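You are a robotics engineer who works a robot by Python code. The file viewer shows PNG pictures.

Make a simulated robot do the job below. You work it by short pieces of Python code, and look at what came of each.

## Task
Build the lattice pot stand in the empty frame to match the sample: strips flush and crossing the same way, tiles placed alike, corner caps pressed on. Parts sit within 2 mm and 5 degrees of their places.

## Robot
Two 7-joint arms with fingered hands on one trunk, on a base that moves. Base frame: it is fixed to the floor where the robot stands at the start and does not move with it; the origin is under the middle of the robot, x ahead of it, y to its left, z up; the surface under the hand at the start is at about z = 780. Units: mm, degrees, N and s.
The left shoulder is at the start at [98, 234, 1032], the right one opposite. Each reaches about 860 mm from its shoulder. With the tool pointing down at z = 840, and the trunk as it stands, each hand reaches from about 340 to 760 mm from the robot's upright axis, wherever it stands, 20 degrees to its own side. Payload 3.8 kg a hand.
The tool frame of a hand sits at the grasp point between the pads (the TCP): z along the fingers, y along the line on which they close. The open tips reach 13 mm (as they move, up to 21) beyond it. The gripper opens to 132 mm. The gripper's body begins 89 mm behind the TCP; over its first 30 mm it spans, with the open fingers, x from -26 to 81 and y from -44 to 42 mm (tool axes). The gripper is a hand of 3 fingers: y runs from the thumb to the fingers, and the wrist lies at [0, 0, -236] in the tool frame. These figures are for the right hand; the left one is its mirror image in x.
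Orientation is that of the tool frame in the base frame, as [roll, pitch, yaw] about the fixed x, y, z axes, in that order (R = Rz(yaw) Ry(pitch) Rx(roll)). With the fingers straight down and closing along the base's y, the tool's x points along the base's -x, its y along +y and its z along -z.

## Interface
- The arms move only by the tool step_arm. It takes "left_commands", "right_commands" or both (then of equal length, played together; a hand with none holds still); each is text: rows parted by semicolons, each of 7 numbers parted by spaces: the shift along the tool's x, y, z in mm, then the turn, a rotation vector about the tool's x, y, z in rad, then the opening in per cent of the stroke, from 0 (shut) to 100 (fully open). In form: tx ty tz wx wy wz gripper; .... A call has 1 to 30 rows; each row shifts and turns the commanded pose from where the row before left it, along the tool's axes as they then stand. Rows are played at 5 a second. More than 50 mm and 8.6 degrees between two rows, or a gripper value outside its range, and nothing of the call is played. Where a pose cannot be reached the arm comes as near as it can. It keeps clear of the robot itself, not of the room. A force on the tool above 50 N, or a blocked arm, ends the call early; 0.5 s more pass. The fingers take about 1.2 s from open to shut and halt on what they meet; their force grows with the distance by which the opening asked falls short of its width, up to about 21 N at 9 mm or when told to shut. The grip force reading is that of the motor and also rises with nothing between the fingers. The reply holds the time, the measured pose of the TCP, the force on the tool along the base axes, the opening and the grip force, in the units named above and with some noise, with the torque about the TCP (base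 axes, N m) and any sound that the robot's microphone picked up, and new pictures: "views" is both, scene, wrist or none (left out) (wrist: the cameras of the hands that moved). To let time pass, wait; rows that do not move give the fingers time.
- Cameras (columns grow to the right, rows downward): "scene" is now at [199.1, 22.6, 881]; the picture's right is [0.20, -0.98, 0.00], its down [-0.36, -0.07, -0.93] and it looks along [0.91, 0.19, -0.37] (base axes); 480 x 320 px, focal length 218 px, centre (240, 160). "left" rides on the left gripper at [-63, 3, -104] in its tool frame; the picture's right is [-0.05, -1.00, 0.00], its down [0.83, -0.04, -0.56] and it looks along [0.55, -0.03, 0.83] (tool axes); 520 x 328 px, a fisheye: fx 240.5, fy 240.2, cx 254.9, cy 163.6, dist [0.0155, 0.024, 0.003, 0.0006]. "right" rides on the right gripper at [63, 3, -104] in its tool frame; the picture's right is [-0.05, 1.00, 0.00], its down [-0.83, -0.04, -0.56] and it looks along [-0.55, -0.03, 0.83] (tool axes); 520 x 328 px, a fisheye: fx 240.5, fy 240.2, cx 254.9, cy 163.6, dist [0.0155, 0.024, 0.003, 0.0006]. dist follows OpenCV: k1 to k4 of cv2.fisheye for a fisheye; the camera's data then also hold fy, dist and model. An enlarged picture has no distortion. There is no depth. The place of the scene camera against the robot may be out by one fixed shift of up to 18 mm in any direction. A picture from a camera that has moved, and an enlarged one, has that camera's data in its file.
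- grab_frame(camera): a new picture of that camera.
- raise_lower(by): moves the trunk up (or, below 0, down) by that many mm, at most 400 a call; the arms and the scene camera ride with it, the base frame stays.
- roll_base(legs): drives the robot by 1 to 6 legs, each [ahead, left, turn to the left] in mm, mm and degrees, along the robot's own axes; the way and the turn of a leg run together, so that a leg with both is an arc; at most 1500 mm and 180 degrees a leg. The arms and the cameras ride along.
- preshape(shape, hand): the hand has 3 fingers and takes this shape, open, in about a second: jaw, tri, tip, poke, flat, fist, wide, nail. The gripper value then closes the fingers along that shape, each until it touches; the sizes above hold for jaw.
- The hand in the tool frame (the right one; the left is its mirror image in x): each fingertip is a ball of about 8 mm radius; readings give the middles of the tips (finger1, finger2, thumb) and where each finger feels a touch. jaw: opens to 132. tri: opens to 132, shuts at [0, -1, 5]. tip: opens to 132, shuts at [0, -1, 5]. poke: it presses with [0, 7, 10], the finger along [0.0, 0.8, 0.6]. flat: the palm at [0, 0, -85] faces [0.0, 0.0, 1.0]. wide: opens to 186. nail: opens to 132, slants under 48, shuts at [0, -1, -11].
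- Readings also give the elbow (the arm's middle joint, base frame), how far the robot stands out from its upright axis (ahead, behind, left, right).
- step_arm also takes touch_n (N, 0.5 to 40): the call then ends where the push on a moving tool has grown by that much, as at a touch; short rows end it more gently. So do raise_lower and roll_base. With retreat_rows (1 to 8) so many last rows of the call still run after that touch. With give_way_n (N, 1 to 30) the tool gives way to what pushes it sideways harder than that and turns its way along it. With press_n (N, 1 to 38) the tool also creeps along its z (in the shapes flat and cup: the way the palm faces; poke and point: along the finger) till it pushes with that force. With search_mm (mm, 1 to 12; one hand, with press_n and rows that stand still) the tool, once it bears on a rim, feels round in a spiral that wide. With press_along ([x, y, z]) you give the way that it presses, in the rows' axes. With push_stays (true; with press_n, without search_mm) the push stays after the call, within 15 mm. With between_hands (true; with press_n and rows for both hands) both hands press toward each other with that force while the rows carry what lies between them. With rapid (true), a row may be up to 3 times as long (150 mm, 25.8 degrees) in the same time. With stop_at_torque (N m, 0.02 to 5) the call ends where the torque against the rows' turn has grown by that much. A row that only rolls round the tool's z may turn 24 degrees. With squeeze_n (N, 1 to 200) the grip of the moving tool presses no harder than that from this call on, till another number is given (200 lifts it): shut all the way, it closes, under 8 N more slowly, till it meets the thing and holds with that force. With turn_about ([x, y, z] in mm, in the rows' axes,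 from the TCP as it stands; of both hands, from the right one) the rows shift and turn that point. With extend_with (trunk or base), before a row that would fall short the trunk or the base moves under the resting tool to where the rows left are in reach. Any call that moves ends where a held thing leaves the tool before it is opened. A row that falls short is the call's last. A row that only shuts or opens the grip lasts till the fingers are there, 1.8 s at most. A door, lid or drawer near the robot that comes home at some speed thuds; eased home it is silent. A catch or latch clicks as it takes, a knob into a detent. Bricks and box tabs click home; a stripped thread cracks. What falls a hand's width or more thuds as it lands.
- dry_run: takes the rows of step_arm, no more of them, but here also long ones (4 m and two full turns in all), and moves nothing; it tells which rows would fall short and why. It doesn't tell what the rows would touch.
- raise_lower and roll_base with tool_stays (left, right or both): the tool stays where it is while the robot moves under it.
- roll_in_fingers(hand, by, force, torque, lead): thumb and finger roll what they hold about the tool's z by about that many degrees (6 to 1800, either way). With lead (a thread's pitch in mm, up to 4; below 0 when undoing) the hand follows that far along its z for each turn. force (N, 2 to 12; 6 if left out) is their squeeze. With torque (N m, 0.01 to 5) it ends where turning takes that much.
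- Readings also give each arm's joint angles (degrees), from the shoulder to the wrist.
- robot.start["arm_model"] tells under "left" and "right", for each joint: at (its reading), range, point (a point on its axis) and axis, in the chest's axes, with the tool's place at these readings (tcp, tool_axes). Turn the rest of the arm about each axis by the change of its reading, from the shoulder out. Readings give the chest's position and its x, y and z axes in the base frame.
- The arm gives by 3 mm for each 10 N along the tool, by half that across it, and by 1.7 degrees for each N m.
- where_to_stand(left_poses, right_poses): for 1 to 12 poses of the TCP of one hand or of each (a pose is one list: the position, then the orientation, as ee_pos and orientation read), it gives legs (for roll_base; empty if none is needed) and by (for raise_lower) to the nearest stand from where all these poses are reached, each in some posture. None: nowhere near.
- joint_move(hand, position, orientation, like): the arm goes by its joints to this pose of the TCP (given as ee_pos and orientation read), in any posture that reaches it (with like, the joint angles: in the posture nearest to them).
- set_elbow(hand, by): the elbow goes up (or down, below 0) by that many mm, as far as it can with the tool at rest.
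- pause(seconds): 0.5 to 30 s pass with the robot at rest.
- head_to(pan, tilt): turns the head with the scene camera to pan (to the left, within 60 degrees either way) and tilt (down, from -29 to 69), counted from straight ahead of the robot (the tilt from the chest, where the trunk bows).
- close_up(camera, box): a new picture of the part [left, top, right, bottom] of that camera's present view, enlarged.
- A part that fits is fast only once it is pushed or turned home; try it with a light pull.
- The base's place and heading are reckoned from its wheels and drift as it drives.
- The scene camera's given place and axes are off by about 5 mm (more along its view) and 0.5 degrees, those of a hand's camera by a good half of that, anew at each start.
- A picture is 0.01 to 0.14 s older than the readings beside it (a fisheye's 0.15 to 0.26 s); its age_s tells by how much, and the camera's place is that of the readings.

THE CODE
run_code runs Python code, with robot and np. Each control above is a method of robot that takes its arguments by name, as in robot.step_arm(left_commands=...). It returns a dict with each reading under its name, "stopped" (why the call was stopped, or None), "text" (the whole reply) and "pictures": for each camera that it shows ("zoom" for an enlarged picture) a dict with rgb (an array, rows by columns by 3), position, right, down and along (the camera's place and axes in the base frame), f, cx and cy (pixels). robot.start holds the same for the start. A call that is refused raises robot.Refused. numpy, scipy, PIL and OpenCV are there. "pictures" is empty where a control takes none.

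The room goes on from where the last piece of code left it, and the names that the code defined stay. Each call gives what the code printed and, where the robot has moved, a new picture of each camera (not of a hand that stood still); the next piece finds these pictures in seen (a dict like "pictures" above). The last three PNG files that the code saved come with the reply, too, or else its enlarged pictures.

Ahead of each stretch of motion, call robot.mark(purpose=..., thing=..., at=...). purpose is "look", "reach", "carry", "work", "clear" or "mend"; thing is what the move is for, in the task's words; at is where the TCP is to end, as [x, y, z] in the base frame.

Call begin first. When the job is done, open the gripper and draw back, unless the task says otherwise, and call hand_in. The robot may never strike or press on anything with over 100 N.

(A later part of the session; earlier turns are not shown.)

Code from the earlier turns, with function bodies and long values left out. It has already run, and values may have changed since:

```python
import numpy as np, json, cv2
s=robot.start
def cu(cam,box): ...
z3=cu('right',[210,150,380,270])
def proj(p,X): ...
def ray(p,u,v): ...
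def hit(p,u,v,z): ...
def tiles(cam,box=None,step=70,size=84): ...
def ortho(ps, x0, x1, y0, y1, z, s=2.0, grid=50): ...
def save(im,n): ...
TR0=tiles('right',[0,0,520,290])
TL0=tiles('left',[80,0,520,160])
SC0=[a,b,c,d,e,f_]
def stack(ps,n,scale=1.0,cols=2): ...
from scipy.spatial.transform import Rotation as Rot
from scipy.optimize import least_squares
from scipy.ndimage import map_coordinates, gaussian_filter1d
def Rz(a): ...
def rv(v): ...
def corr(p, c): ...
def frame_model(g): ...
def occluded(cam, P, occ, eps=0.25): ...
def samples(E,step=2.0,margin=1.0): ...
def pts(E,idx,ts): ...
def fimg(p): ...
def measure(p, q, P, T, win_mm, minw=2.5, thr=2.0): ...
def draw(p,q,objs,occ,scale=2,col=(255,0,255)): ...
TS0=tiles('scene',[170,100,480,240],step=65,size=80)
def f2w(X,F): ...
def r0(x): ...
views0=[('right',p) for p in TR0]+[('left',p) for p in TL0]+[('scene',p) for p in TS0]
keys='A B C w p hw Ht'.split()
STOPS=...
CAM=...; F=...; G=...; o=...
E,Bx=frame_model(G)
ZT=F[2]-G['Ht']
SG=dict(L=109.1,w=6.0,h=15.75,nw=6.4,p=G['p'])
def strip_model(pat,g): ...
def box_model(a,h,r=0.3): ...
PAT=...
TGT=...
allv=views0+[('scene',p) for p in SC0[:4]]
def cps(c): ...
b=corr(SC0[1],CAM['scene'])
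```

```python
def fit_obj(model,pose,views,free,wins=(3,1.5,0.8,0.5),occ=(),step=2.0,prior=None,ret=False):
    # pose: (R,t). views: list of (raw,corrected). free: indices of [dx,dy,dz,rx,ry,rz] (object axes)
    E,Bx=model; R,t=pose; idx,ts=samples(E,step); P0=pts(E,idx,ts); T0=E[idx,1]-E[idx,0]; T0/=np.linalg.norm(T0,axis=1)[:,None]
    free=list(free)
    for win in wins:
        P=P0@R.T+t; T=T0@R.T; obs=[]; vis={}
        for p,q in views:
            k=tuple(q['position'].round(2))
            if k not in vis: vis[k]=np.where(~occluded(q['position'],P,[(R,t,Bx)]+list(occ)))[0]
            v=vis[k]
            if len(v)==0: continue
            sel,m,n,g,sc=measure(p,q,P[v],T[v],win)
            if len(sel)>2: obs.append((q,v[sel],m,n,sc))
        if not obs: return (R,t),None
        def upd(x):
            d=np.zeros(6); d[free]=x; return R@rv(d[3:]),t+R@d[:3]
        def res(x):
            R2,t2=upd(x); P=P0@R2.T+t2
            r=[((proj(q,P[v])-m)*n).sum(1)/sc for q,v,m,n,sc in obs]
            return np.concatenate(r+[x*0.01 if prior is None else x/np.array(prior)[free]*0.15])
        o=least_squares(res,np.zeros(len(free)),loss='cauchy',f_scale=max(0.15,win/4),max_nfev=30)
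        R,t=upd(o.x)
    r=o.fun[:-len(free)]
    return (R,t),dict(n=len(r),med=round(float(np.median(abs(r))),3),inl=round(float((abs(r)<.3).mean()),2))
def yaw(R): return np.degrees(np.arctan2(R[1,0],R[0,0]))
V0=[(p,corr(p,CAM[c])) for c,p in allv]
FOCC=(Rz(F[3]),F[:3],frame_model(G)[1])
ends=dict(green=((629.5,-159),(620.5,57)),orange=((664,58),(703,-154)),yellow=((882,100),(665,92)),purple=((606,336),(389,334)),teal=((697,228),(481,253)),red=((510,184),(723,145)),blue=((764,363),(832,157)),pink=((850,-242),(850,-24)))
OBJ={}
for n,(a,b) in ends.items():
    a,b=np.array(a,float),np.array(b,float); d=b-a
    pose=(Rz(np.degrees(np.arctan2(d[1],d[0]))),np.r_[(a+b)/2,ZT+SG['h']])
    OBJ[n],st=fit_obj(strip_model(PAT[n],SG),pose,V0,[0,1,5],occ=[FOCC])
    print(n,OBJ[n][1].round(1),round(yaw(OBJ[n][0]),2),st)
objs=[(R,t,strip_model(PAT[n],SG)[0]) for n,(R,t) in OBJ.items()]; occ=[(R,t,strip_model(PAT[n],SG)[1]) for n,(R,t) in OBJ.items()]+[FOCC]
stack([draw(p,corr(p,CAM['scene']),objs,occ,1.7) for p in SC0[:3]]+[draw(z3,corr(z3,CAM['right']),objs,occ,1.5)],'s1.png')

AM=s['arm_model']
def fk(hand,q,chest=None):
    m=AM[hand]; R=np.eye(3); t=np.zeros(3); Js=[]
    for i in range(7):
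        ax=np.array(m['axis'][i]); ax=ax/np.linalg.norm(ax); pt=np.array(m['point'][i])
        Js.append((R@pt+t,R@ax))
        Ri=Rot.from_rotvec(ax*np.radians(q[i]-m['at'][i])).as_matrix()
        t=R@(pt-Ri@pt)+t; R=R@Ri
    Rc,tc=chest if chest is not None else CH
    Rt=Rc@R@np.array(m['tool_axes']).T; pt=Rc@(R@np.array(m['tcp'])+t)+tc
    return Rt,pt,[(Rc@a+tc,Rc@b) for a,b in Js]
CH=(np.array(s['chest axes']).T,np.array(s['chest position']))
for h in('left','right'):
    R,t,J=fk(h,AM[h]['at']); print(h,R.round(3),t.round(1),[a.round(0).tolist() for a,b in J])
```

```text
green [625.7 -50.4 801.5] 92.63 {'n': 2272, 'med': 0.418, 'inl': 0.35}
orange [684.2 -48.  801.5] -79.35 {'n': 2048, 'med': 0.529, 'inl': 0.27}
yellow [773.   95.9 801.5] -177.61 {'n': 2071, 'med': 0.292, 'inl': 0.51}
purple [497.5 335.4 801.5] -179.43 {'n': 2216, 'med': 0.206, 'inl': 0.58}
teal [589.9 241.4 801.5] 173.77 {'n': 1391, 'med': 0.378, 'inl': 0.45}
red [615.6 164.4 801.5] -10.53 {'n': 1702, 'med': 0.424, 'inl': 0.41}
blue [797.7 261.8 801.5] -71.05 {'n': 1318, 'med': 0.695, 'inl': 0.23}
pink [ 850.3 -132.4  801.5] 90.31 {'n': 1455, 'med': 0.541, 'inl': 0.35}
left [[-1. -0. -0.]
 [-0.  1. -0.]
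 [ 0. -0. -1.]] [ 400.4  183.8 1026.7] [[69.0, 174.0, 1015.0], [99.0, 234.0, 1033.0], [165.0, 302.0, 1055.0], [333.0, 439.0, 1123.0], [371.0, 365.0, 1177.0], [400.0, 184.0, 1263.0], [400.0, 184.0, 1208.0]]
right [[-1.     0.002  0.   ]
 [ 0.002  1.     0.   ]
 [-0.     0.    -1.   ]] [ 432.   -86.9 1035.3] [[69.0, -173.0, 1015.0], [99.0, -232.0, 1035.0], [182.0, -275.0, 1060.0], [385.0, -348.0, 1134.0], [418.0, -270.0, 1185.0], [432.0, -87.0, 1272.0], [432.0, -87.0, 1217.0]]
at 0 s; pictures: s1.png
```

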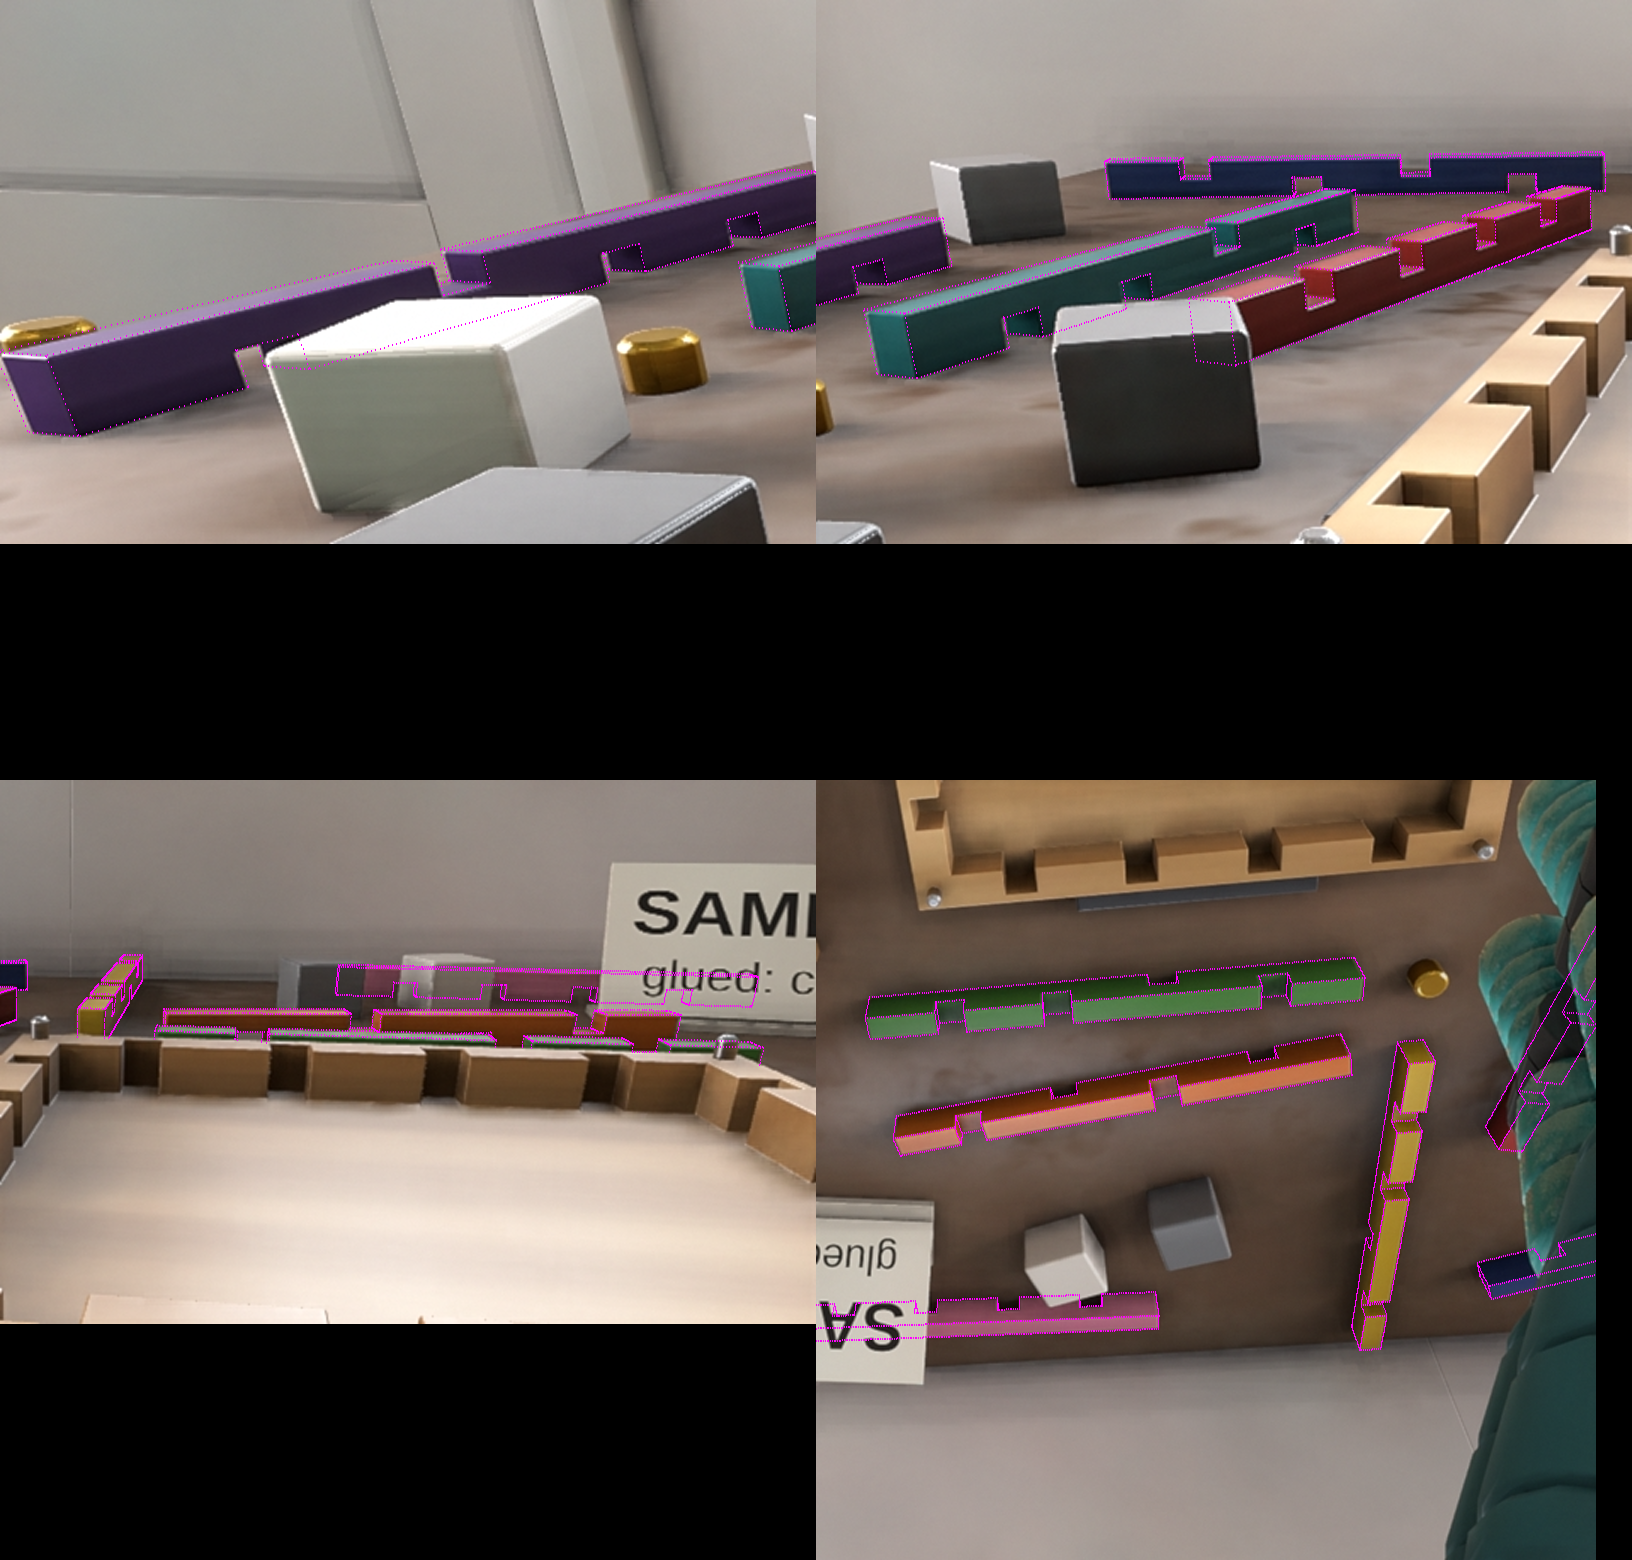

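```python
def fit_dims(names,views,wins=(1.2,0.8,0.5)):
    global ZT
    ks=['L','w','h','nw','p']
    for win in wins:
        obs=[]
        for j,n in enumerate(names):
            R,t=OBJ[n]; E,Bx=strip_model(PAT[n],SG); idx,ts=samples(E,2.5); P=pts(E,idx,ts)@R.T+t; T=(E[idx,1]-E[idx,0])@R.T; T/=np.linalg.norm(T,axis=1)[:,None]; vis={}
            for p,q in views:
                k=tuple(q['position'].round(2))
                if k not in vis: vis[k]=np.where(~occluded(q['position'],P,[(R,t,Bx),FOCC]))[0]
                v=vis[k]; sel,m,nn,g,sc=measure(p,q,P[v],T[v],win)
                if len(sel)>2: obs.append((j,q,idx[v[sel]],ts[v[sel]],m,nn,sc))
        def res(x):
            g=dict(zip(ks,x[:5])); Es=[strip_model(PAT[n],g)[0] for n in names]; r=[]
            for j,q,idx,ts,m,nn,sc in obs:
                y=x[5+4*j:9+4*j]; r.append(((proj(q,pts(Es[j],idx,ts)@Rz(y[3]).T+y[:3])-m)*nn).sum(1)/sc)
            return np.concatenate(r)
        x0=np.r_[[SG[k] for k in ks],np.concatenate([np.r_[OBJ[n][1],yaw(OBJ[n][0])] for n in names])]
        o=least_squares(res,x0,loss='cauchy',f_scale=0.2,max_nfev=20); x=o.x
        SG.update(dict(zip(ks,x[:5])))
        for j,n in enumerate(names): y=x[5+4*j:9+4*j]; OBJ[n]=(Rz(y[3]),y[:3].copy())
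        print(x[:5].round(2),np.median(abs(o.fun)).round(3),[OBJ[n][1].round(1).tolist() for n in names])
fit_dims(['green','orange','yellow','purple','teal','red'],V0)
def tooldown(yw,lean=0,leandir=0):
    # tool x has heading yw; lean: fingers tip away towards heading leandir
    R=Rz(yw)@np.diag([1.,-1,-1])
    ax=Rz(leandir)@np.array([0,-1.,0])
    return rv(ax*lean)@R
def ik(hand,R,t,q0=None,chest=None,tries=1,w0=0.02):
    m=AM[hand]; lo,hi=np.array(m['range']).T; best=None
    for k in range(tries):
        qi=np.clip(np.array(m['at'] if q0 is None else q0,float),lo+1.01,hi-1.01) if k==0 else np.random.uniform(lo+2,hi-2)
        def r(q):
            R2,t2,_=fk(hand,q,chest); return np.r_[t2-t,Rot.from_matrix(R2@R.T).as_rotvec()*200,(q-qi)*w0]
        o=least_squares(r,qi,bounds=(lo+1,hi-1),max_nfev=60); e=np.linalg.norm(o.fun[:6])
        if best is None or e<best[0]-.3: best=(e,o.x)
        if e<.5: break
    return best
print(tooldown(180).round(2), tooldown(180,20,0).round(2))
for h,y in(('left',96),('left',260),('right',-130),('right',-330)):
    for x in (740,780,820,850):
        print(h,x,y,[(l,round(ik(h,tooldown(180,l,0),np.array([x,y,800.]))[0])) for l in (0,10,20,30,40)])
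```

```text
[108.85   5.82  15.43   6.52  47.8 ] 0.172 [[626.1, -50.7, 800.8], [684.6, -47.9, 800.7], [773.7, 96.1, 800.8], [497.4, 335.6, 801.0], [590.0, 242.5, 800.7], [616.4, 164.7, 800.9]]
[108.79   5.83  15.39   6.5   47.79] 0.163 [[626.2, -50.7, 800.8], [684.7, -47.9, 800.7], [773.9, 96.1, 800.7], [497.3, 335.6, 801.0], [590.0, 242.6, 800.6], [617.2, 164.8, 800.7]]
[108.76   5.83  15.39   6.51  47.79] 0.165 [[626.2, -50.6, 800.8], [684.7, -48.0, 800.7], [773.9, 96.1, 800.7], [497.3, 335.6, 801.0], [590.0, 242.6, 800.6], [617.5, 164.9, 800.7]]
[[-1.  0.  0.]
 [ 0.  1.  0.]
 [ 0.  0. -1.]] [[-0.94  0.    0.34]
 [ 0.    1.    0.  ]
 [-0.34  0.   -0.94]]
left 740 96 [(0, 21), (10, 0), (20, 0), (30, 0), (40, 0)]
left 780 96 [(0, 46), (10, 20), (20, 0), (30, 0), (40, 0)]
left 820 96 [(0, 72), (10, 46), (20, 21), (30, 0), (40, 0)]
left 850 96 [(0, 92), (10, 66), (20, 42), (30, 18), (40, 0)]
left 740 260 [(0, 12), (10, 0), (20, 0), (30, 0), (40, 0)]
left 780 260 [(0, 38), (10, 11), (20, 0), (30, 0), (40, 0)]
left 820 260 [(0, 64), (10, 38), (20, 12), (30, 0), (40, 0)]
left 850 260 [(0, 83), (10, 58), (20, 32), (30, 7), (40, 0)]
right 740 -130 [(0, 17), (10, 0), (20, 0), (30, 0), (40, 0)]
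right 780 -130 [(0, 42), (10, 16), (20, 0), (30, 0), (40, 0)]
right 820 -130 [(0, 68), (10, 42), (20, 17), (30, 0), (40, 0)]
right 850 -130 [(0, 88), (10, 62), (20, 37), (30, 13), (40, 0)]
right 740 -330 [(0, 16), (10, 0), (20, 0), (30, 0), (40, 0)]
right 780 -330 [(0, 42), (10, 16), (20, 0), (30, 0), (40, 0)]
right 820 -330 [(0, 68), (10, 42), (20, 16), (30, 0), (40, 0)]
right 850 -330 [(0, 87), (10, 62), (20, 37), (30, 12), (40, 0)]
at 0 s; pictures: none, as the robot has not moved
```

```python
def rpy(R): return Rot.from_matrix(R).as_euler('xyz',degrees=True)
def Rrpy(o): return Rot.from_euler('xyz',o,degrees=True).as_matrix()
def P6(R,t): return [round(float(v),2) for v in list(t)+list(rpy(R))]
for h,t,yw in [('left',[774,96,800],180),('left',[798,262,800],110),('right',[850,-132,800],90),('right',[850,-260,805],180)]:
    r=robot.where_to_stand(**{h+'_poses':[P6(tooldown(yw),t)]}); print(h,t,r['text'])
def rowstr(R0,t0,R1,t1,g):
    d=R0.T@(t1-t0); w=Rot.from_matrix(R0.T@R1).as_rotvec()
    return ' '.join(f'{v:.3f}' for v in d)+' '+' '.join(f'{v:.5f}' for v in w)+f' {g:.1f}'
for h in('left','right'):
    R0=Rrpy(s[h+'_orientation']); t0=np.array(s[h+'_ee_pos'])
    for x in (330,300,270,240,210):
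        for yw in (90,270):
            t1=np.array([x,-24,900.]); t2=np.array([x,-24,810.]); R1=tooldown(yw)
            r=robot.dry_run(**{h+'_commands':rowstr(R0,t0,R1,t1,20)+';'+rowstr(R1,t1,R1,t2,20)})
            print(h,x,yw,round(ik(h,R1,t2,tries=3)[0]),r['text'][:400])
```

```text
left [774, 96, 800] legs: [[150.0, 0.0, 0.0], [0.0, 0.0, -15.0]]
by: 0.0
left [798, 262, 800] legs: [[150.0, 0.0, 0.0], [0.0, 0.0, -15.0]]
by: 0.0
right [850, -132, 800] legs: [[150.0, 0.0, 0.0], [0.0, 0.0, 30.0]]
by: 0.0
right [850, -260, 805] legs: [[150.0, -75.0, 0.0], [0.0, 0.0, 30.0]]
by: 0.0
left 330 90 0 every row is in reach
left fingertips at the last pose, as now bent (base frame): [[405.0, -36.0, 805.0], [405.0, -12.0, 805.0], [256.0, -24.0, 806.0]]
left 330 270 0 every row is in reach
left fingertips at the last pose, as now bent (base frame): [[257.0, -12.0, 805.0], [257.0, -36.0, 805.0], [406.0, -24.0, 806.0]]
left 300 90 0 every row is in reach
left fingertips at the last pose, as now bent (base frame): [[375.0, -36.0, 805.0], [375.0, -12.0, 805.0], [226.0, -24.0, 806.0]]
left 300 270 0 every row is in reach
left fingertips at the last pose, as now bent (base frame): [[227.0, -12.0, 805.0], [227.0, -36.0, 805.0], [376.0, -24.0, 806.0]]
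left 270 90 0 every row is in reach
left fingertips at the last pose, as now bent (base frame): [[345.0, -36.0, 805.0], [345.0, -12.0, 805.0], [196.0, -24.0, 806.0]]
left 270 270 0 every row is in reach
left fingertips at the last pose, as now bent (base frame): [[197.0, -12.0, 805.0], [197.0, -36.0, 805.0], [346.0, -24.0, 806.0]]
left 240 90 0 left hand would fall short: row 1, 2 (row 1: the arm would meet the robot's body; short by 46.0 mm and 14.0 degrees; another posture of the arm reaches the last pose; with extend_with the robot looks for a place from which the rows are in reach)
left fingertips at the last pose, as now bent (base frame): [[315.0, -36.0, 805.0], [315.0, -12.0, 805.0], [166.0, -24.0, 806.0]]
left 240 270 0 left hand would fall short: row 1, 2 (row 1: the arm would meet the robot's body; short by 44.0 mm and 13.0 degrees; another posture of the arm reaches the last pose; with extend_with the robot looks for a place from which the rows are in reach)
left fingertips at the last pose, as now bent (base frame): [[167.0, -12.0, 805.0], [167.0, -36.0, 805.0], [316.0, -24.0, 806.0]]
left 210 90 0 left hand would fall short: row 1, 2 (row 1: the arm would meet the robot's body; short by 75.0 mm and 22.0 degrees; no clear posture reaches the last pose from here; it does with the base 0.0 mm ahead and 100.0 to the left; it does with the tool turned by [30.0, 0.0, 0.0] degrees about the base axes; with extend_with the robot looks for a place from which the rows are in reach)
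left fingertips at
left 210 270 0 left hand would fall short: row 1, 2 (row 1: the arm would meet the robot's body; short by 70.0 mm and 20.0 degrees; no clear posture reaches the last pose from here; it does with the base 0.0 mm ahead and 100.0 to the left; with extend_with the robot looks for a place from which the rows are in reach)
left fingertips at the last pose, as now bent (base frame): [[137.0, -12.0, 805.0], [137.0, -36.
right 330 90 0 every row is in reach
right fingertips at the last pose, as now bent (base frame): [[404.0, -11.0, 805.0], [404.0, -35.0, 805.0], [255.0, -23.0, 806.0]]
right 330 270 0 every row is in reach
right fingertips at the last pose, as now bent (base frame): [[256.0, -35.0, 805.0], [256.0, -11.0, 805.0], [405.0, -23.0, 806.0]]
right 300 90 0 every row is in reach
right fingertips at the last pose, as now bent (base frame): [[374.0, -11.0, 805.0], [374.0, -35.0, 805.0], [225.0, -23.0, 806.0]]
right 300 270 0 every row is in reach
right fingertips at the last pose, as now bent (base frame): [[226.0, -35.0, 805.0], [226.0, -11.0, 805.0], [375.0, -23.0, 806.0]]
right 270 90 0 every row is in reach
right fingertips at the last pose, as now bent (base frame): [[344.0, -11.0, 805.0], [344.0, -35.0, 805.0], [195.0, -23.0, 806.0]]
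right 270 270 0 every row is in reach
right fingertips at the last pose, as now bent (base frame): [[196.0, -35.0, 805.0], [196.0, -11.0, 805.0], [345.0, -23.0, 806.0]]
right 240 90 1 right hand would fall short: row 1, 2 (row 1: the arm would meet the robot's body; short by 20.0 mm and 7.0 degrees; another posture of the arm reaches the last pose; with extend_with the robot looks for a place from which the rows are in reach)
right fingertips at the last pose, as now bent (base frame): [[314.0, -11.0, 805.0], [314.0, -35.0, 805.0], [165.0, -23.0, 806.0]]
right 240 270 0 right hand would fall short: row 1, 2 (row 1: the arm would meet the robot's body; short by 30.0 mm and 11.0 degrees; another posture of the arm reaches the last pose; with extend_with the robot looks for a place from which the rows are in reach)
right fingertips at the last pose, as now bent (base frame): [[166.0, -35.0, 805.0], [166.0, -11.0, 805.0], [315.0, -23.0, 806.0]]
right 210 90 11 right hand would fall short: row 1, 2 (row 1: the arm would meet the robot's body; short by 37.0 mm and 12.0 degrees; no clear posture reaches the last pose from here; it does with the base -100.0 mm ahead and 0.0 to the left; with extend_with the robot looks for a place from which the rows are in reach)
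right fingertips at the last pose, as now bent (base frame): [[284.0, -11.0, 805.0], [284.0, -
right 210 270 9 right hand would fall short: row 1, 2 (row 1: the arm would meet the robot's body; short by 61.0 mm and 20.0 degrees; no clear posture reaches the last pose from here; it does with the base -100.0 mm ahead and 0.0 to the left; with extend_with the robot looks for a place from which the rows are in reach)
right fingertips at the last pose, as now bent (base frame): [[136.0, -35.0, 805.0], [136.0, -
at 0 s; pictures: scene
```

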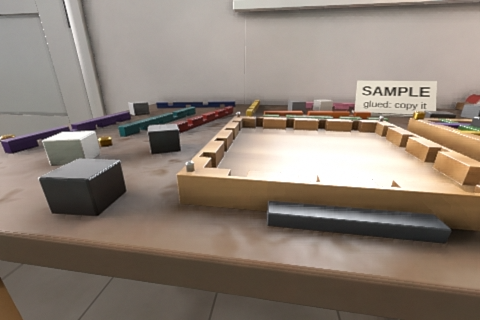

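```python
ST=dict(s)
def upd(r):
    for k,v in r.items():
        if k not in('pictures','text'): ST[k]=v
    return r
def show(r,keys=None):
    for k,v in r.items():
        if k in('pictures','text'): continue
        if keys is None or any(x in k for x in keys): print(' ',k,v)
robot.mark(purpose='reach',thing='strips and the empty frame (stand nearer)',at=[498,183,1071])
r=upd(robot.raise_lower(by=45)); show(r,['ee_pos','chest','stopped','trunk'])
r=upd(robot.roll_base(legs=[[100,0,0]])); show(r)
print({k:v for k,v in r['pictures']['scene'].items() if k!='rgb'})
```

```text
stopped None
  left_ee_pos [400.5, 183.5, 1069.6]
  right_ee_pos [432.7, -88.6, 1078.0]
  trunk travel left (down, up) [-370.0, 112.0]
  chest position [43.2, 0.4, 1068.0]
  chest axes [[0.8878, 0.0, -0.4602], [0.0, 1.0, 0.0], [0.4602, 0.0, 0.8878]]
  stopped None
  t 2.7
  left_ee_pos [499.0, 182.6, 1069.4]
  left_orientation [-180.0, 0.0, 180.0]
  left_wrist_force [0.0, -0.6, -0.2]
  left_wrist_torque [-0.01, 0.04, -0.02]
  left_grip_width 132.1
  left_grasp_force 0.1
  left_shape jaw
  left_fingertips [[-11.9, 74.2, 4.8], [12.3, 74.0, 4.9], [-0.1, -74.5, 3.2]]
  left_joint angles [120.4, 71.8, -47.1, 113.6, -61.1, 115.1, -10.9]
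  left_elbow [422.8, 434.6, 1165.5]
  right_ee_pos [529.7, -88.4, 1079.2]
  right_orientation [-179.9, 0.0, 179.8]
  right_wrist_force [0.0, -0.1, -0.8]
  right_wrist_torque [0.04, 0.02, -0.02]
  right_grip_width 131.8
  right_grasp_force 0.1
  right_shape jaw
  right_fingertips [[11.9, 74.3, 4.8], [-12.1, 74.1, 4.9], [0.2, -75.8, 3.4]]
  right_joint angles [126.5, 53.8, -52.1, 101.0, 112.9, -115.2, -6.0]
  right_elbow [472.0, -348.0, 1181.2]
  trunk travel left (down, up) [-369.0, 113.0]
  robot x, y, heading [99.6, 0.9, 0.0]
  stands out [488.0, 280.0, 509.0, 418.0]
  chest position [141.1, -0.7, 1069.2]
  chest axes [[0.8876, -0.0013, -0.4605], [0.0014, 1.0, 0.0], [0.4605, -0.0006, 0.8876]]
  head pan, tilt [11.5, 21.5]
{'position': array([303.4,  22. , 926.6]), 'right': array([ 1.988e-01, -9.800e-01, -1.000e-04]), 'down': array([-0.3602, -0.073 , -0.93  ]), 'along': array([ 0.9114,  0.1849, -0.3675]), 'f': 218.4, 'cx': 240.0, 'cy': 160.0, 'age_s': 0.044}
at 3 s; pictures: scene, right, left
```

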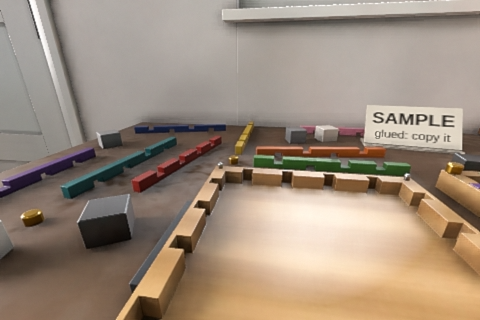

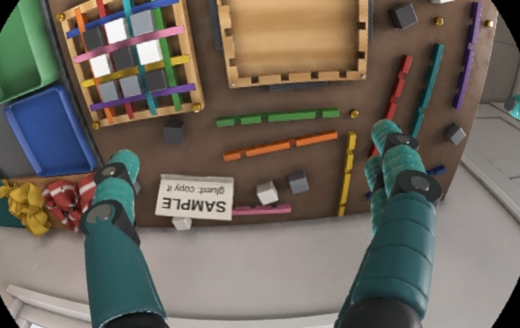

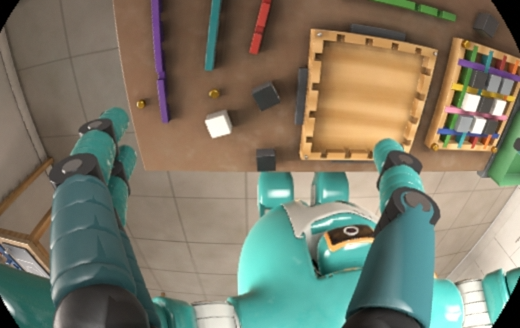

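```python
a=cu('scene',[355,95,480,165]); b=cu('scene',[215,0,400,60]); c=cu('scene',[60,110,260,200]); d=cu('scene',[270,110,380,160]); SC1=[a,b,c,d]
TS1=tiles('scene',[110,150,480,320],step=95,size=110)
robot.mark(purpose='look',thing='empty frame',at=[499,183,1069])
r=upd(robot.head_to(pan=-7,tilt=42)); show(r,['head','ee_pos','chest p','robot x'])
print({k:v for k,v in r['pictures']['scene'].items() if k!='rgb'})
TR1=tiles('right',[40,0,500,250],step=76,size=90); TL1=tiles('left',[120,0,520,175],step=76,size=90)
print(TR1[0]['position'],TR1[5]['position'],TL1[0]['position'],TL1[3]['position'])
save(ortho([corr(p,CAM['right']) for p in TR1],360,930,-440,400,811,2,grid=50),'oR.png')
stack(SC1,'s1.png',1.6)
```

```text
left_ee_pos [498.7, 182.6, 1069.7]
  right_ee_pos [529.4, -88.5, 1079.7]
  robot x, y, heading [100.0, 0.9, 0.0]
  chest position [140.8, -0.7, 1069.2]
  head pan, tilt [-7.0, 41.9]
{'position': array([291.5, -12.8, 888.5]), 'right': array([-0.1228, -0.9924,  0.    ]), 'down': array([-0.6632,  0.0821, -0.7439]), 'along': array([ 0.7383, -0.0914, -0.6683]), 'f': 218.4, 'cx': 240.0, 'cy': 160.0, 'age_s': 0.048}
[ 466.8  -83.7 1182.4] [ 466.8  -83.7 1182.4] [ 560.6  185.3 1175.7] [ 560.6  185.3 1175.7]
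at 4 s; pictures: scene, oR.png, s1.png
```

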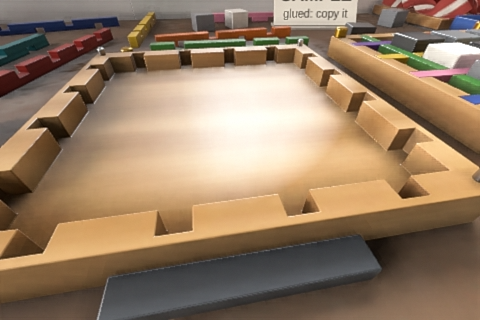

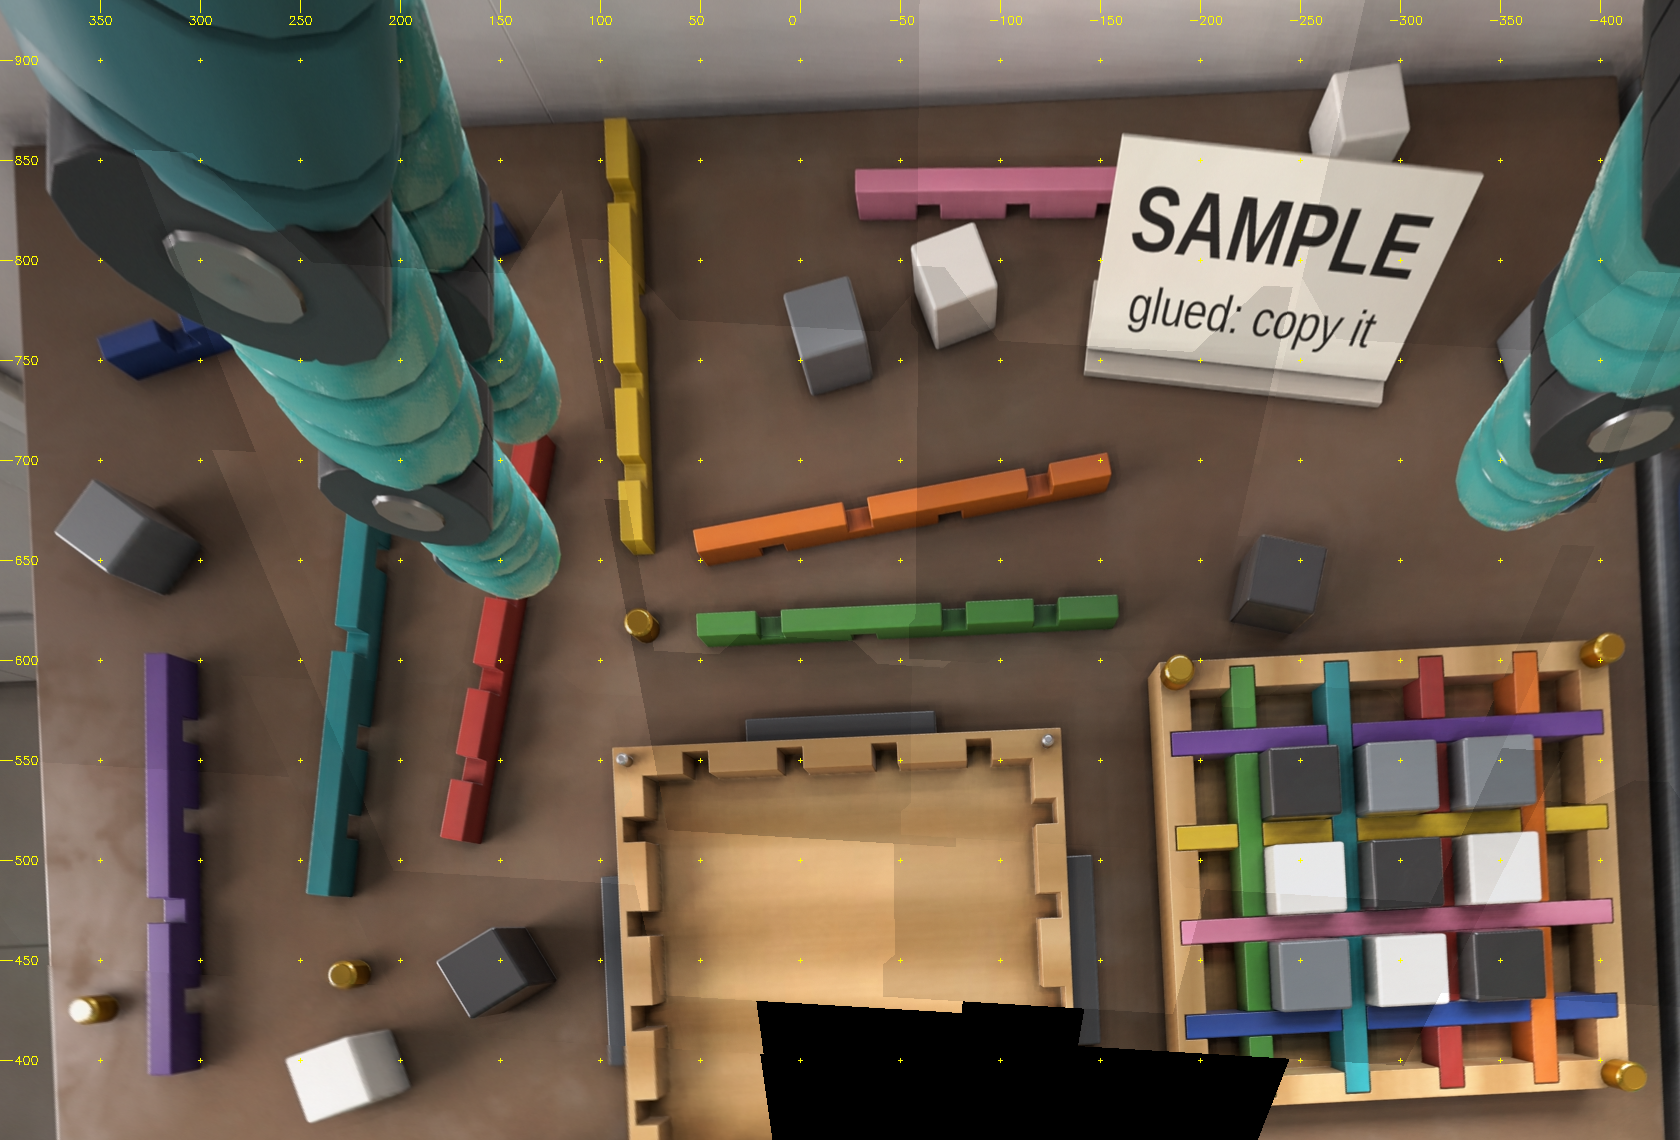

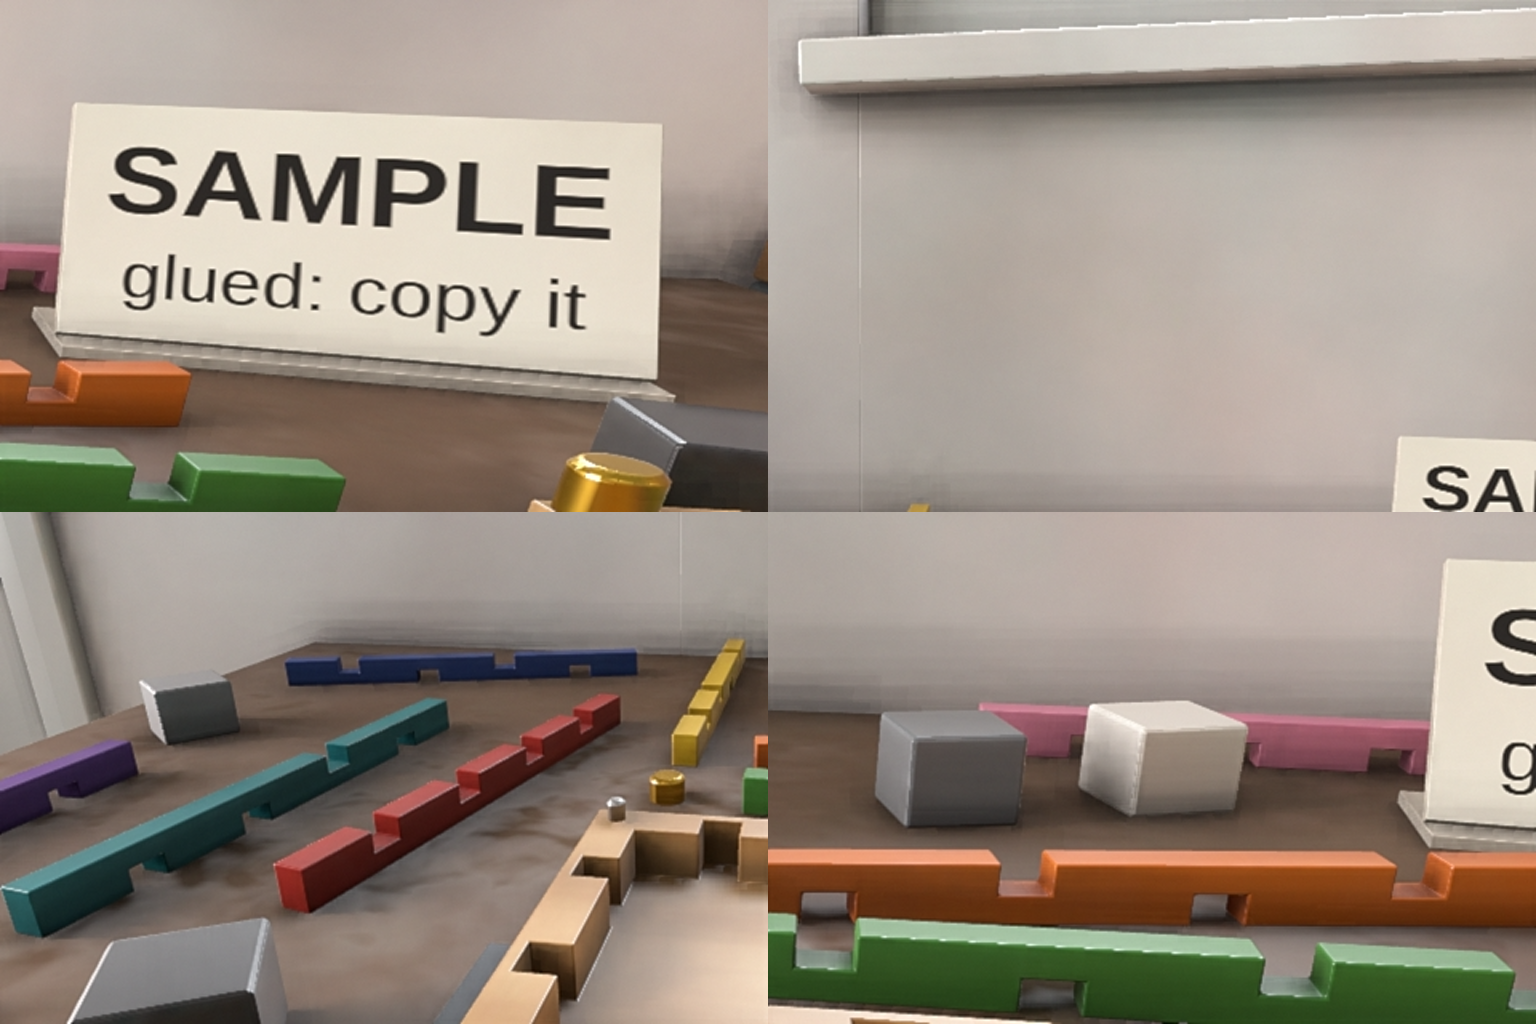

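```python
FM=frame_model(G); FP=(Rz(F[3]),F[:3].copy())
def campose(p):
    R=np.stack([p['right'],p['down'],p['along']],1); U,_,Vt=np.linalg.svd(R); return U@Vt,np.array(p['position'],float)
def setpose(p,pose):
    q={k:v for k,v in p.items() if k not in('rgb','_f')}; R,t=pose; q['position']=t; q['right'],q['down'],q['along']=R[:,0],R[:,1],R[:,2]; return q
def mul(a,b): return a[0]@b[0],a[0]@b[1]+a[1]
def inv(a): return a[0].T,-a[0].T@a[1]
def d6(a,b):  # b relative to a, in a's axes
    return np.r_[a[0].T@(b[1]-a[1]),np.degrees(Rot.from_matrix(a[0].T@b[0]).as_rotvec())]
def p6(x): return rv(x[3:6]),np.array(x[:3],float)
def pnp(ps,pose,things,wins=(3,1.5,.8,.5),occ=(),step=2.5,prior=(3,3,3,.7,.7,.7),mask=None):
    # things: list of (pose,(E,Bx)) fixed in W
    Ps=[];Ts=[];oc=list(occ)
    for (R,t),(E,Bx) in things:
        idx,ts=samples(E,step); Ps.append(pts(E,idx,ts)@R.T+t); T=(E[idx,1]-E[idx,0])@R.T; Ts.append(T/np.linalg.norm(T,axis=1)[:,None]); oc.append((R,t,Bx))
    P=np.concatenate(Ps); T=np.concatenate(Ts); pose0=pose
    v=np.where(~occluded(pose[1],P,oc))[0]; P=P[v]; T=T[v]
    for win in wins:
        obs=[]
        for p in ps:
            sel,m,n,g,sc=measure(p,setpose(p,pose),P,T,win)
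            if mask is not None and len(sel): k=mask(p,m); sel,m,n,sc=sel[k],m[k],n[k],sc[k]
            if len(sel)>2: obs.append((p,sel,m,n,sc))
        def res(x):
            po=mul(pose,p6(x))
            return np.concatenate([((proj(setpose(p,po),P[sel])-m)*n).sum(1)/sc for p,sel,m,n,sc in obs]+[d6(pose0,po)/np.array(prior)*0.15])
        o=least_squares(res,np.zeros(6),loss='cauchy',f_scale=max(0.15,win/4),max_nfev=30)
        pose=mul(pose,p6(o.x))
    r=o.fun[:-6]; C=np.linalg.inv(o.jac.T@o.jac)*0.15**2*9
    return pose,dict(n=len(r),med=round(float(np.median(abs(r))),3),inl=round(float((abs(r)<.3).mean()),2),sd=np.sqrt(np.diag(C)).round(2).tolist())
STOPO=(FP[0],FP[1],STOPS)
TS2=tiles('scene',[0,30,480,300],step=100,size=120)
np.set_printoptions(suppress=True,precision=2,linewidth=170)
PN={}
for nm,c,ps in [('R0','right',TR0),('L0','left',TL0),('S0','scene',TS0),('R1','right',TR1),('L1','left',TL1),('S1','scene',TS1),('S2','scene',TS2)]:
    g0=campose(ps[0]); po,st=pnp(ps,mul(g0,p6(CAM[c])),[(FP,FM)],occ=[STOPO],wins=(4,3,1.5,.8,.5))
    PN[nm]=(g0,po); print(nm,g0[1],po[1],po[1]-g0[1],d6(g0,po),st)
```

```text
R0 [ 367.9  -81.4 1139.3] [ 367.96  -81.12 1140.08] [0.06 0.28 0.78] [ 0.28  0.47 -0.62  0.11 -0.13  0.11] {'n': 2392, 'med': 0.082, 'inl': 0.79, 'sd': [0.27, 0.26, 0.09, 0.04, 0.04, 0.02]}
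L0 [ 462.   185.8 1130.3] [ 461.51  185.82 1129.91] [-0.49  0.02 -0.39] [-0.05  0.19  0.6   0.1   0.05 -0.15] {'n': 4168, 'med': 0.106, 'inl': 0.8, 'sd': [0.1, 0.18, 0.12, 0.03, 0.02, 0.01]}
S0 [199.1  22.6 881. ] [204.54  17.13 873.31] [ 5.44 -5.47 -7.69] [ 6.45  5.6   6.76  0.06  0.03 -0.05] {'n': 2257, 'med': 0.104, 'inl': 0.85, 'sd': [0.11, 0.07, 0.09, 0.02, 0.02, 0.01]}
R1 [ 466.8  -83.7 1182.4] [ 466.03  -81.43 1184.86] [-0.77  2.27  2.46] [ 2.22  0.61 -2.55  0.15 -0.12  0.03] {'n': 2009, 'med': 0.125, 'inl': 0.77, 'sd': [0.79, 0.41, 0.5, 0.08, 0.11, 0.05]}
L1 [ 560.6  185.3 1175.7] [ 560.03  185.18 1174.99] [-0.57 -0.12 -0.71] [ 0.09  0.09  0.91  0.17  0.06 -0.07] {'n': 3880, 'med': 0.155, 'inl': 0.7, 'sd': [0.18, 0.29, 0.14, 0.04, 0.03, 0.02]}
S1 [303.4  22.  926.6] [308.23  16.46 919.03] [ 4.83 -5.54 -7.57] [ 6.39  5.71  6.16 -0.02 -0.01 -0.01] {'n': 1526, 'med': 0.061, 'inl': 0.89, 'sd': [0.2, 0.15, 0.13, 0.03, 0.05, 0.02]}
S2 [291.5 -12.8 888.5] [295.3  -19.82 878.64] [ 3.8  -7.02 -9.86] [ 6.5   4.24 10.03  0.03  0.06 -0.06] {'n': 2616, 'med': 0.087, 'inl': 0.9, 'sd': [0.08, 0.04, 0.04, 0.01, 0.02, 0.01]}
at 4 s; pictures: 170_zoom.png, 171_zoom.png, 172_zoom.png
```

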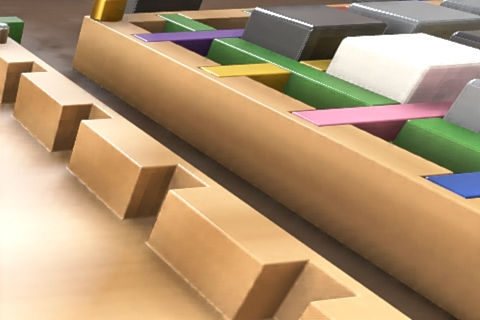

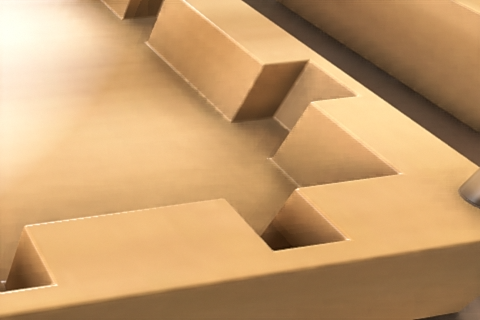

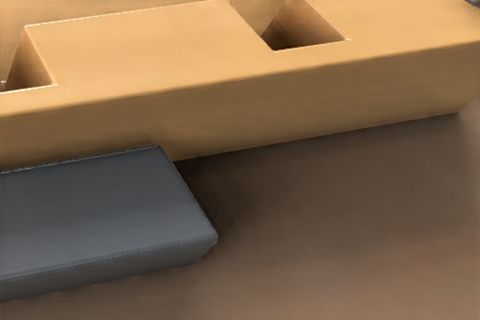

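```python
K=48/47.76; C0=np.array([415.,52,1135]); sc3=lambda t: C0+K*(np.asarray(t)-C0)
G={k:v*K for k,v in G.items()}; SG={k:v*K for k,v in SG.items()}; G['p']=SG['p']=48.
F[:3]=sc3(F[:3]); FM=frame_model(G); FP=(Rz(F[3]),F[:3].copy()); FOCC=(FP[0],FP[1],FM[1]); STOPO=(FP[0],FP[1],STOPS)
OBJ={n:(R,sc3(t)) for n,(R,t) in OBJ.items()}; PN={n:(g,(po[0],sc3(po[1]))) for n,(g,po) in PN.items()}
SM={n:strip_model(PAT[n],SG) for n in PAT}
ZT=F[2]-G['Ht']; print(F,G,SG,ZT)
def vw(ps,pose): return [(p,setpose(p,pose)) for p in ps]
for n in ['blue','pink','red','yellow']:
    OBJ[n]=(OBJ[n][0],np.r_[OBJ[n][1][:2],ZT+SG['h']-0.2])
V1=vw(TR1,PN['R1'][1])+vw(TL1,PN['L1'][1])+vw(SC1,PN['S1'][1])+vw(TR0,PN['R0'][1])+vw(SC0,PN['S0'][1])
for n in PAT:
    OBJ[n],st=fit_obj(SM[n],OBJ[n],V1,[0,1,2,5],occ=[FOCC],wins=(2,1,.6)); print(n,OBJ[n][1],round(yaw(OBJ[n][0]),2),st)
def target(n):
    a,b,c=TGT[n]; return mul(FP,(Rz(c),np.array([a*48,b*48,0.])))
def meas(h): return Rrpy(ST[h+'_orientation']),np.array(ST[h+'_ee_pos'],float)
CMD={h:meas(h) for h in('left','right')}; GR={'left':100.,'right':100.}
def path(h,wps,blend=0.5,start=None,g0=None):
    # wps: (R,t,grip or None,v mm/s[,w deg/s]); consecutive turns < 180 deg. Returns poses at 5 Hz
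    R,t=CMD[h] if start is None else start; g=GR[h] if g0 is None else g0; Ts=[0.];Q=[R];X=[np.r_[t,g]]
    for w in wps:
        R1,t1,g1,v=w[:4]; om=w[4] if len(w)>4 else 39.; g1=g if g1 is None else g1
        ang=np.degrees(Rot.from_matrix(R.T@R1).magnitude()); T=max(np.linalg.norm(t1-t)/v,ang/om,abs(g1-g)/80,0.02)
        Ts.append(Ts[-1]+T); Q.append(R1); X.append(np.r_[t1,g1]); R,t,g=R1,np.array(t1,float),g1
    from scipy.spatial.transform import Slerp
    n=int(np.ceil((Ts[-1]+blend)/0.2-1e-6)); Ts=np.array(Ts)*(n*0.2-blend)/Ts[-1]; sl=Slerp(Ts,Rot.from_matrix(np.array(Q))); X=np.array(X); out=[]
    for k in range(1,n+1):
        tt=np.clip(k*0.2-np.linspace(0,blend,11),0,Ts[-1]); x=np.array([np.interp(tt,Ts,X[:,i]).mean() for i in range(4)])
        out.append((sl(tt).mean().as_matrix(),x[:3],x[3]))
    return out
def rows(h,ps,start=None):
    R,t=CMD[h] if start is None else start; o=[]
    for R1,t1,g in ps: o.append(rowstr(R,t,R1,t1,min(100,max(0,g)))); R,t=R1,t1
    return ';'.join(o)
def brief(h):
    R,t=meas(h); print(f"  {h}: t={ST['t']} pos {t} (meas-cmd {t-CMD[h][1]}, rot {np.degrees(Rot.from_matrix(R@CMD[h][0].T).as_rotvec())}) yaw {yaw(R):.1f} F {ST[h+'_wrist_force']} T {ST[h+'_wrist_torque']} grip {ST[h+'_grip_width']} {ST[h+'_grasp_force']}N q {ST[h+'_joint angles']}")
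LAST=None
def play(P,quiet=False,**kw):
    # P: dict hand -> poses
    global LAST
    n=max(len(v) for v in P.values()); P={h:v+[v[-1]]*(n-len(v)) for h,v in P.items()}
    nc=int(np.ceil(n/30)); cuts=np.linspace(0,n,nc+1).round().astype(int)
    for a,b in zip(cuts[:-1],cuts[1:]):
        r=upd(robot.step_arm(**{h+'_commands':rows(h,v[a:b]) for h,v in P.items()},**kw)); LAST=r
        for h,v in P.items(): CMD[h]=v[b-1][:2]; GR[h]=v[b-1][2]
        extra=[l for l in r['text'].split('\n') if l.split(':')[0] not in s or l.startswith('stopped')]
        if extra: print('  NOTE',extra)
        if r['stopped']:
            print('  STOPPED',r['stopped'])
            for h in P: brief(h); CMD[h]=meas(h)
            return r
    if not quiet:
        for h in P: brief(h)
    return r
def dry(h,poses,start=None):
    r=robot.dry_run(**{h+'_commands':rows(h,[(p[0],p[1],30) for p in poses],start)}); return r['text'].split('\n')[0]
def up(t,dz): return np.array(t,float)+[0,0,dz]
def chest(): return (np.array(ST['chest axes']).T,np.array(ST['chest position']))
for n,h,yws in [('red','left',[169.5,182.6]),('yellow','left',[182.4,92.6]),('green','right',[272.6,182.6]),('blue','left',[109,190,272.6]),('blue','left',[289,190,92.6]),('orange','right',[100.6,182.6]),('purple','left',[180.6,92.6]),('teal','left',[173.8,90,2.6]),('teal','left',[173.8,270,362.6]),('pink','right',[90.3,92.6])]:
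    a=OBJ[n][1]; b=target(n)[1]; ps=[(tooldown((180+yws[0])/2),up(a,100)),(tooldown(yws[0]),up(a,60)),(tooldown(yws[0]),a),(tooldown(yws[0]),up(a,50))]+[(tooldown(y),up((a+b)/2,50)) for y in yws[1:-1]]+[(tooldown(yws[-1]),up(b,40)),(tooldown(yws[-1]),b)]
    print(n,h,yws,dry(h,ps)[:330])
```

```text
[447.97 -21.11 807.22   2.62] {'A': np.float64(113.95846601189655), 'B': np.float64(99.03518438136967), 'C': np.float64(110.07011131088966), 'w': np.float64(6.45250174477176), 'p': 48.0, 'hw': np.float64(15.825397834053604), 'Ht': np.float64(23.203716876786288)} {'L': np.float64(109.30886280527048), 'w': np.float64(5.855351405574992), 'h': np.float64(15.469195504133271), 'nw': np.float64(6.540638129183159), 'p': 48.0} 784.013763085668
red [618.42 165.19 799.12] -10.61 {'n': 3114, 'med': 0.187, 'inl': 0.65}
green [627.24 -51.2  799.01] 92.62 {'n': 3684, 'med': 0.146, 'inl': 0.71}
teal [590.68 243.17 799.16] 173.96 {'n': 3162, 'med': 0.13, 'inl': 0.78}
orange [685.98 -48.39 798.87] -79.33 {'n': 3022, 'med': 0.173, 'inl': 0.67}
purple [497.79 337.06 799.29] -179.37 {'n': 3026, 'med': 0.185, 'inl': 0.64}
yellow [775.27  96.13 799.34] -177.66 {'n': 3904, 'med': 0.137, 'inl': 0.77}
pink [ 854.28 -133.06  798.57] 90.59 {'n': 1366, 'med': 0.324, 'inl': 0.48}
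blue [800.91 263.56 798.77] -70.89 {'n': 2012, 'med': 0.383, 'inl': 0.42}
red left [169.5, 182.6] left hand would fall short: row 5, 6 (row 5: the arm would meet the other arm; short by 103.0 mm and 5.0 degrees; another posture of the arm reaches the last pose; with extend_with the robot looks for a place from which the rows are in reach)
yellow left [182.4, 92.6] left hand would fall short: row 5, 6 (row 5: the arm would meet the other arm; short by 114.0 mm and 31.0 degrees; another posture of the arm reaches the last pose; with extend_with the robot looks for a place from which the rows are in reach)
green right [272.6, 182.6] every row is in reach
blue left [109, 190, 272.6] every row is in reach
blue left [289, 190, 92.6] every row is in reach
orange right [100.6, 182.6] every row is in reach
purple left [180.6, 92.6] left hand would fall short: row 5, 6 (row 5: the arm would meet the other arm; short by 53.0 mm and 13.0 degrees; the last pose is in reach with the trunk moved by 50.0 mm; with extend_with the robot looks for a place from which the rows are in reach)
teal left [173.8, 90, 2.6] every row is in reach
teal left [173.8, 270, 362.6] every row is in reach
pink right [90.3, 92.6] right hand would fall short: row 1, 2, 3, 4, 5 (row 1: the arm is stretched; short by 67.0 mm and 8.0 degrees; another posture of the arm reaches the last pose; with extend_with the robot looks for a place from which the rows are in reach)
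at 4 s; pictures: scene
```

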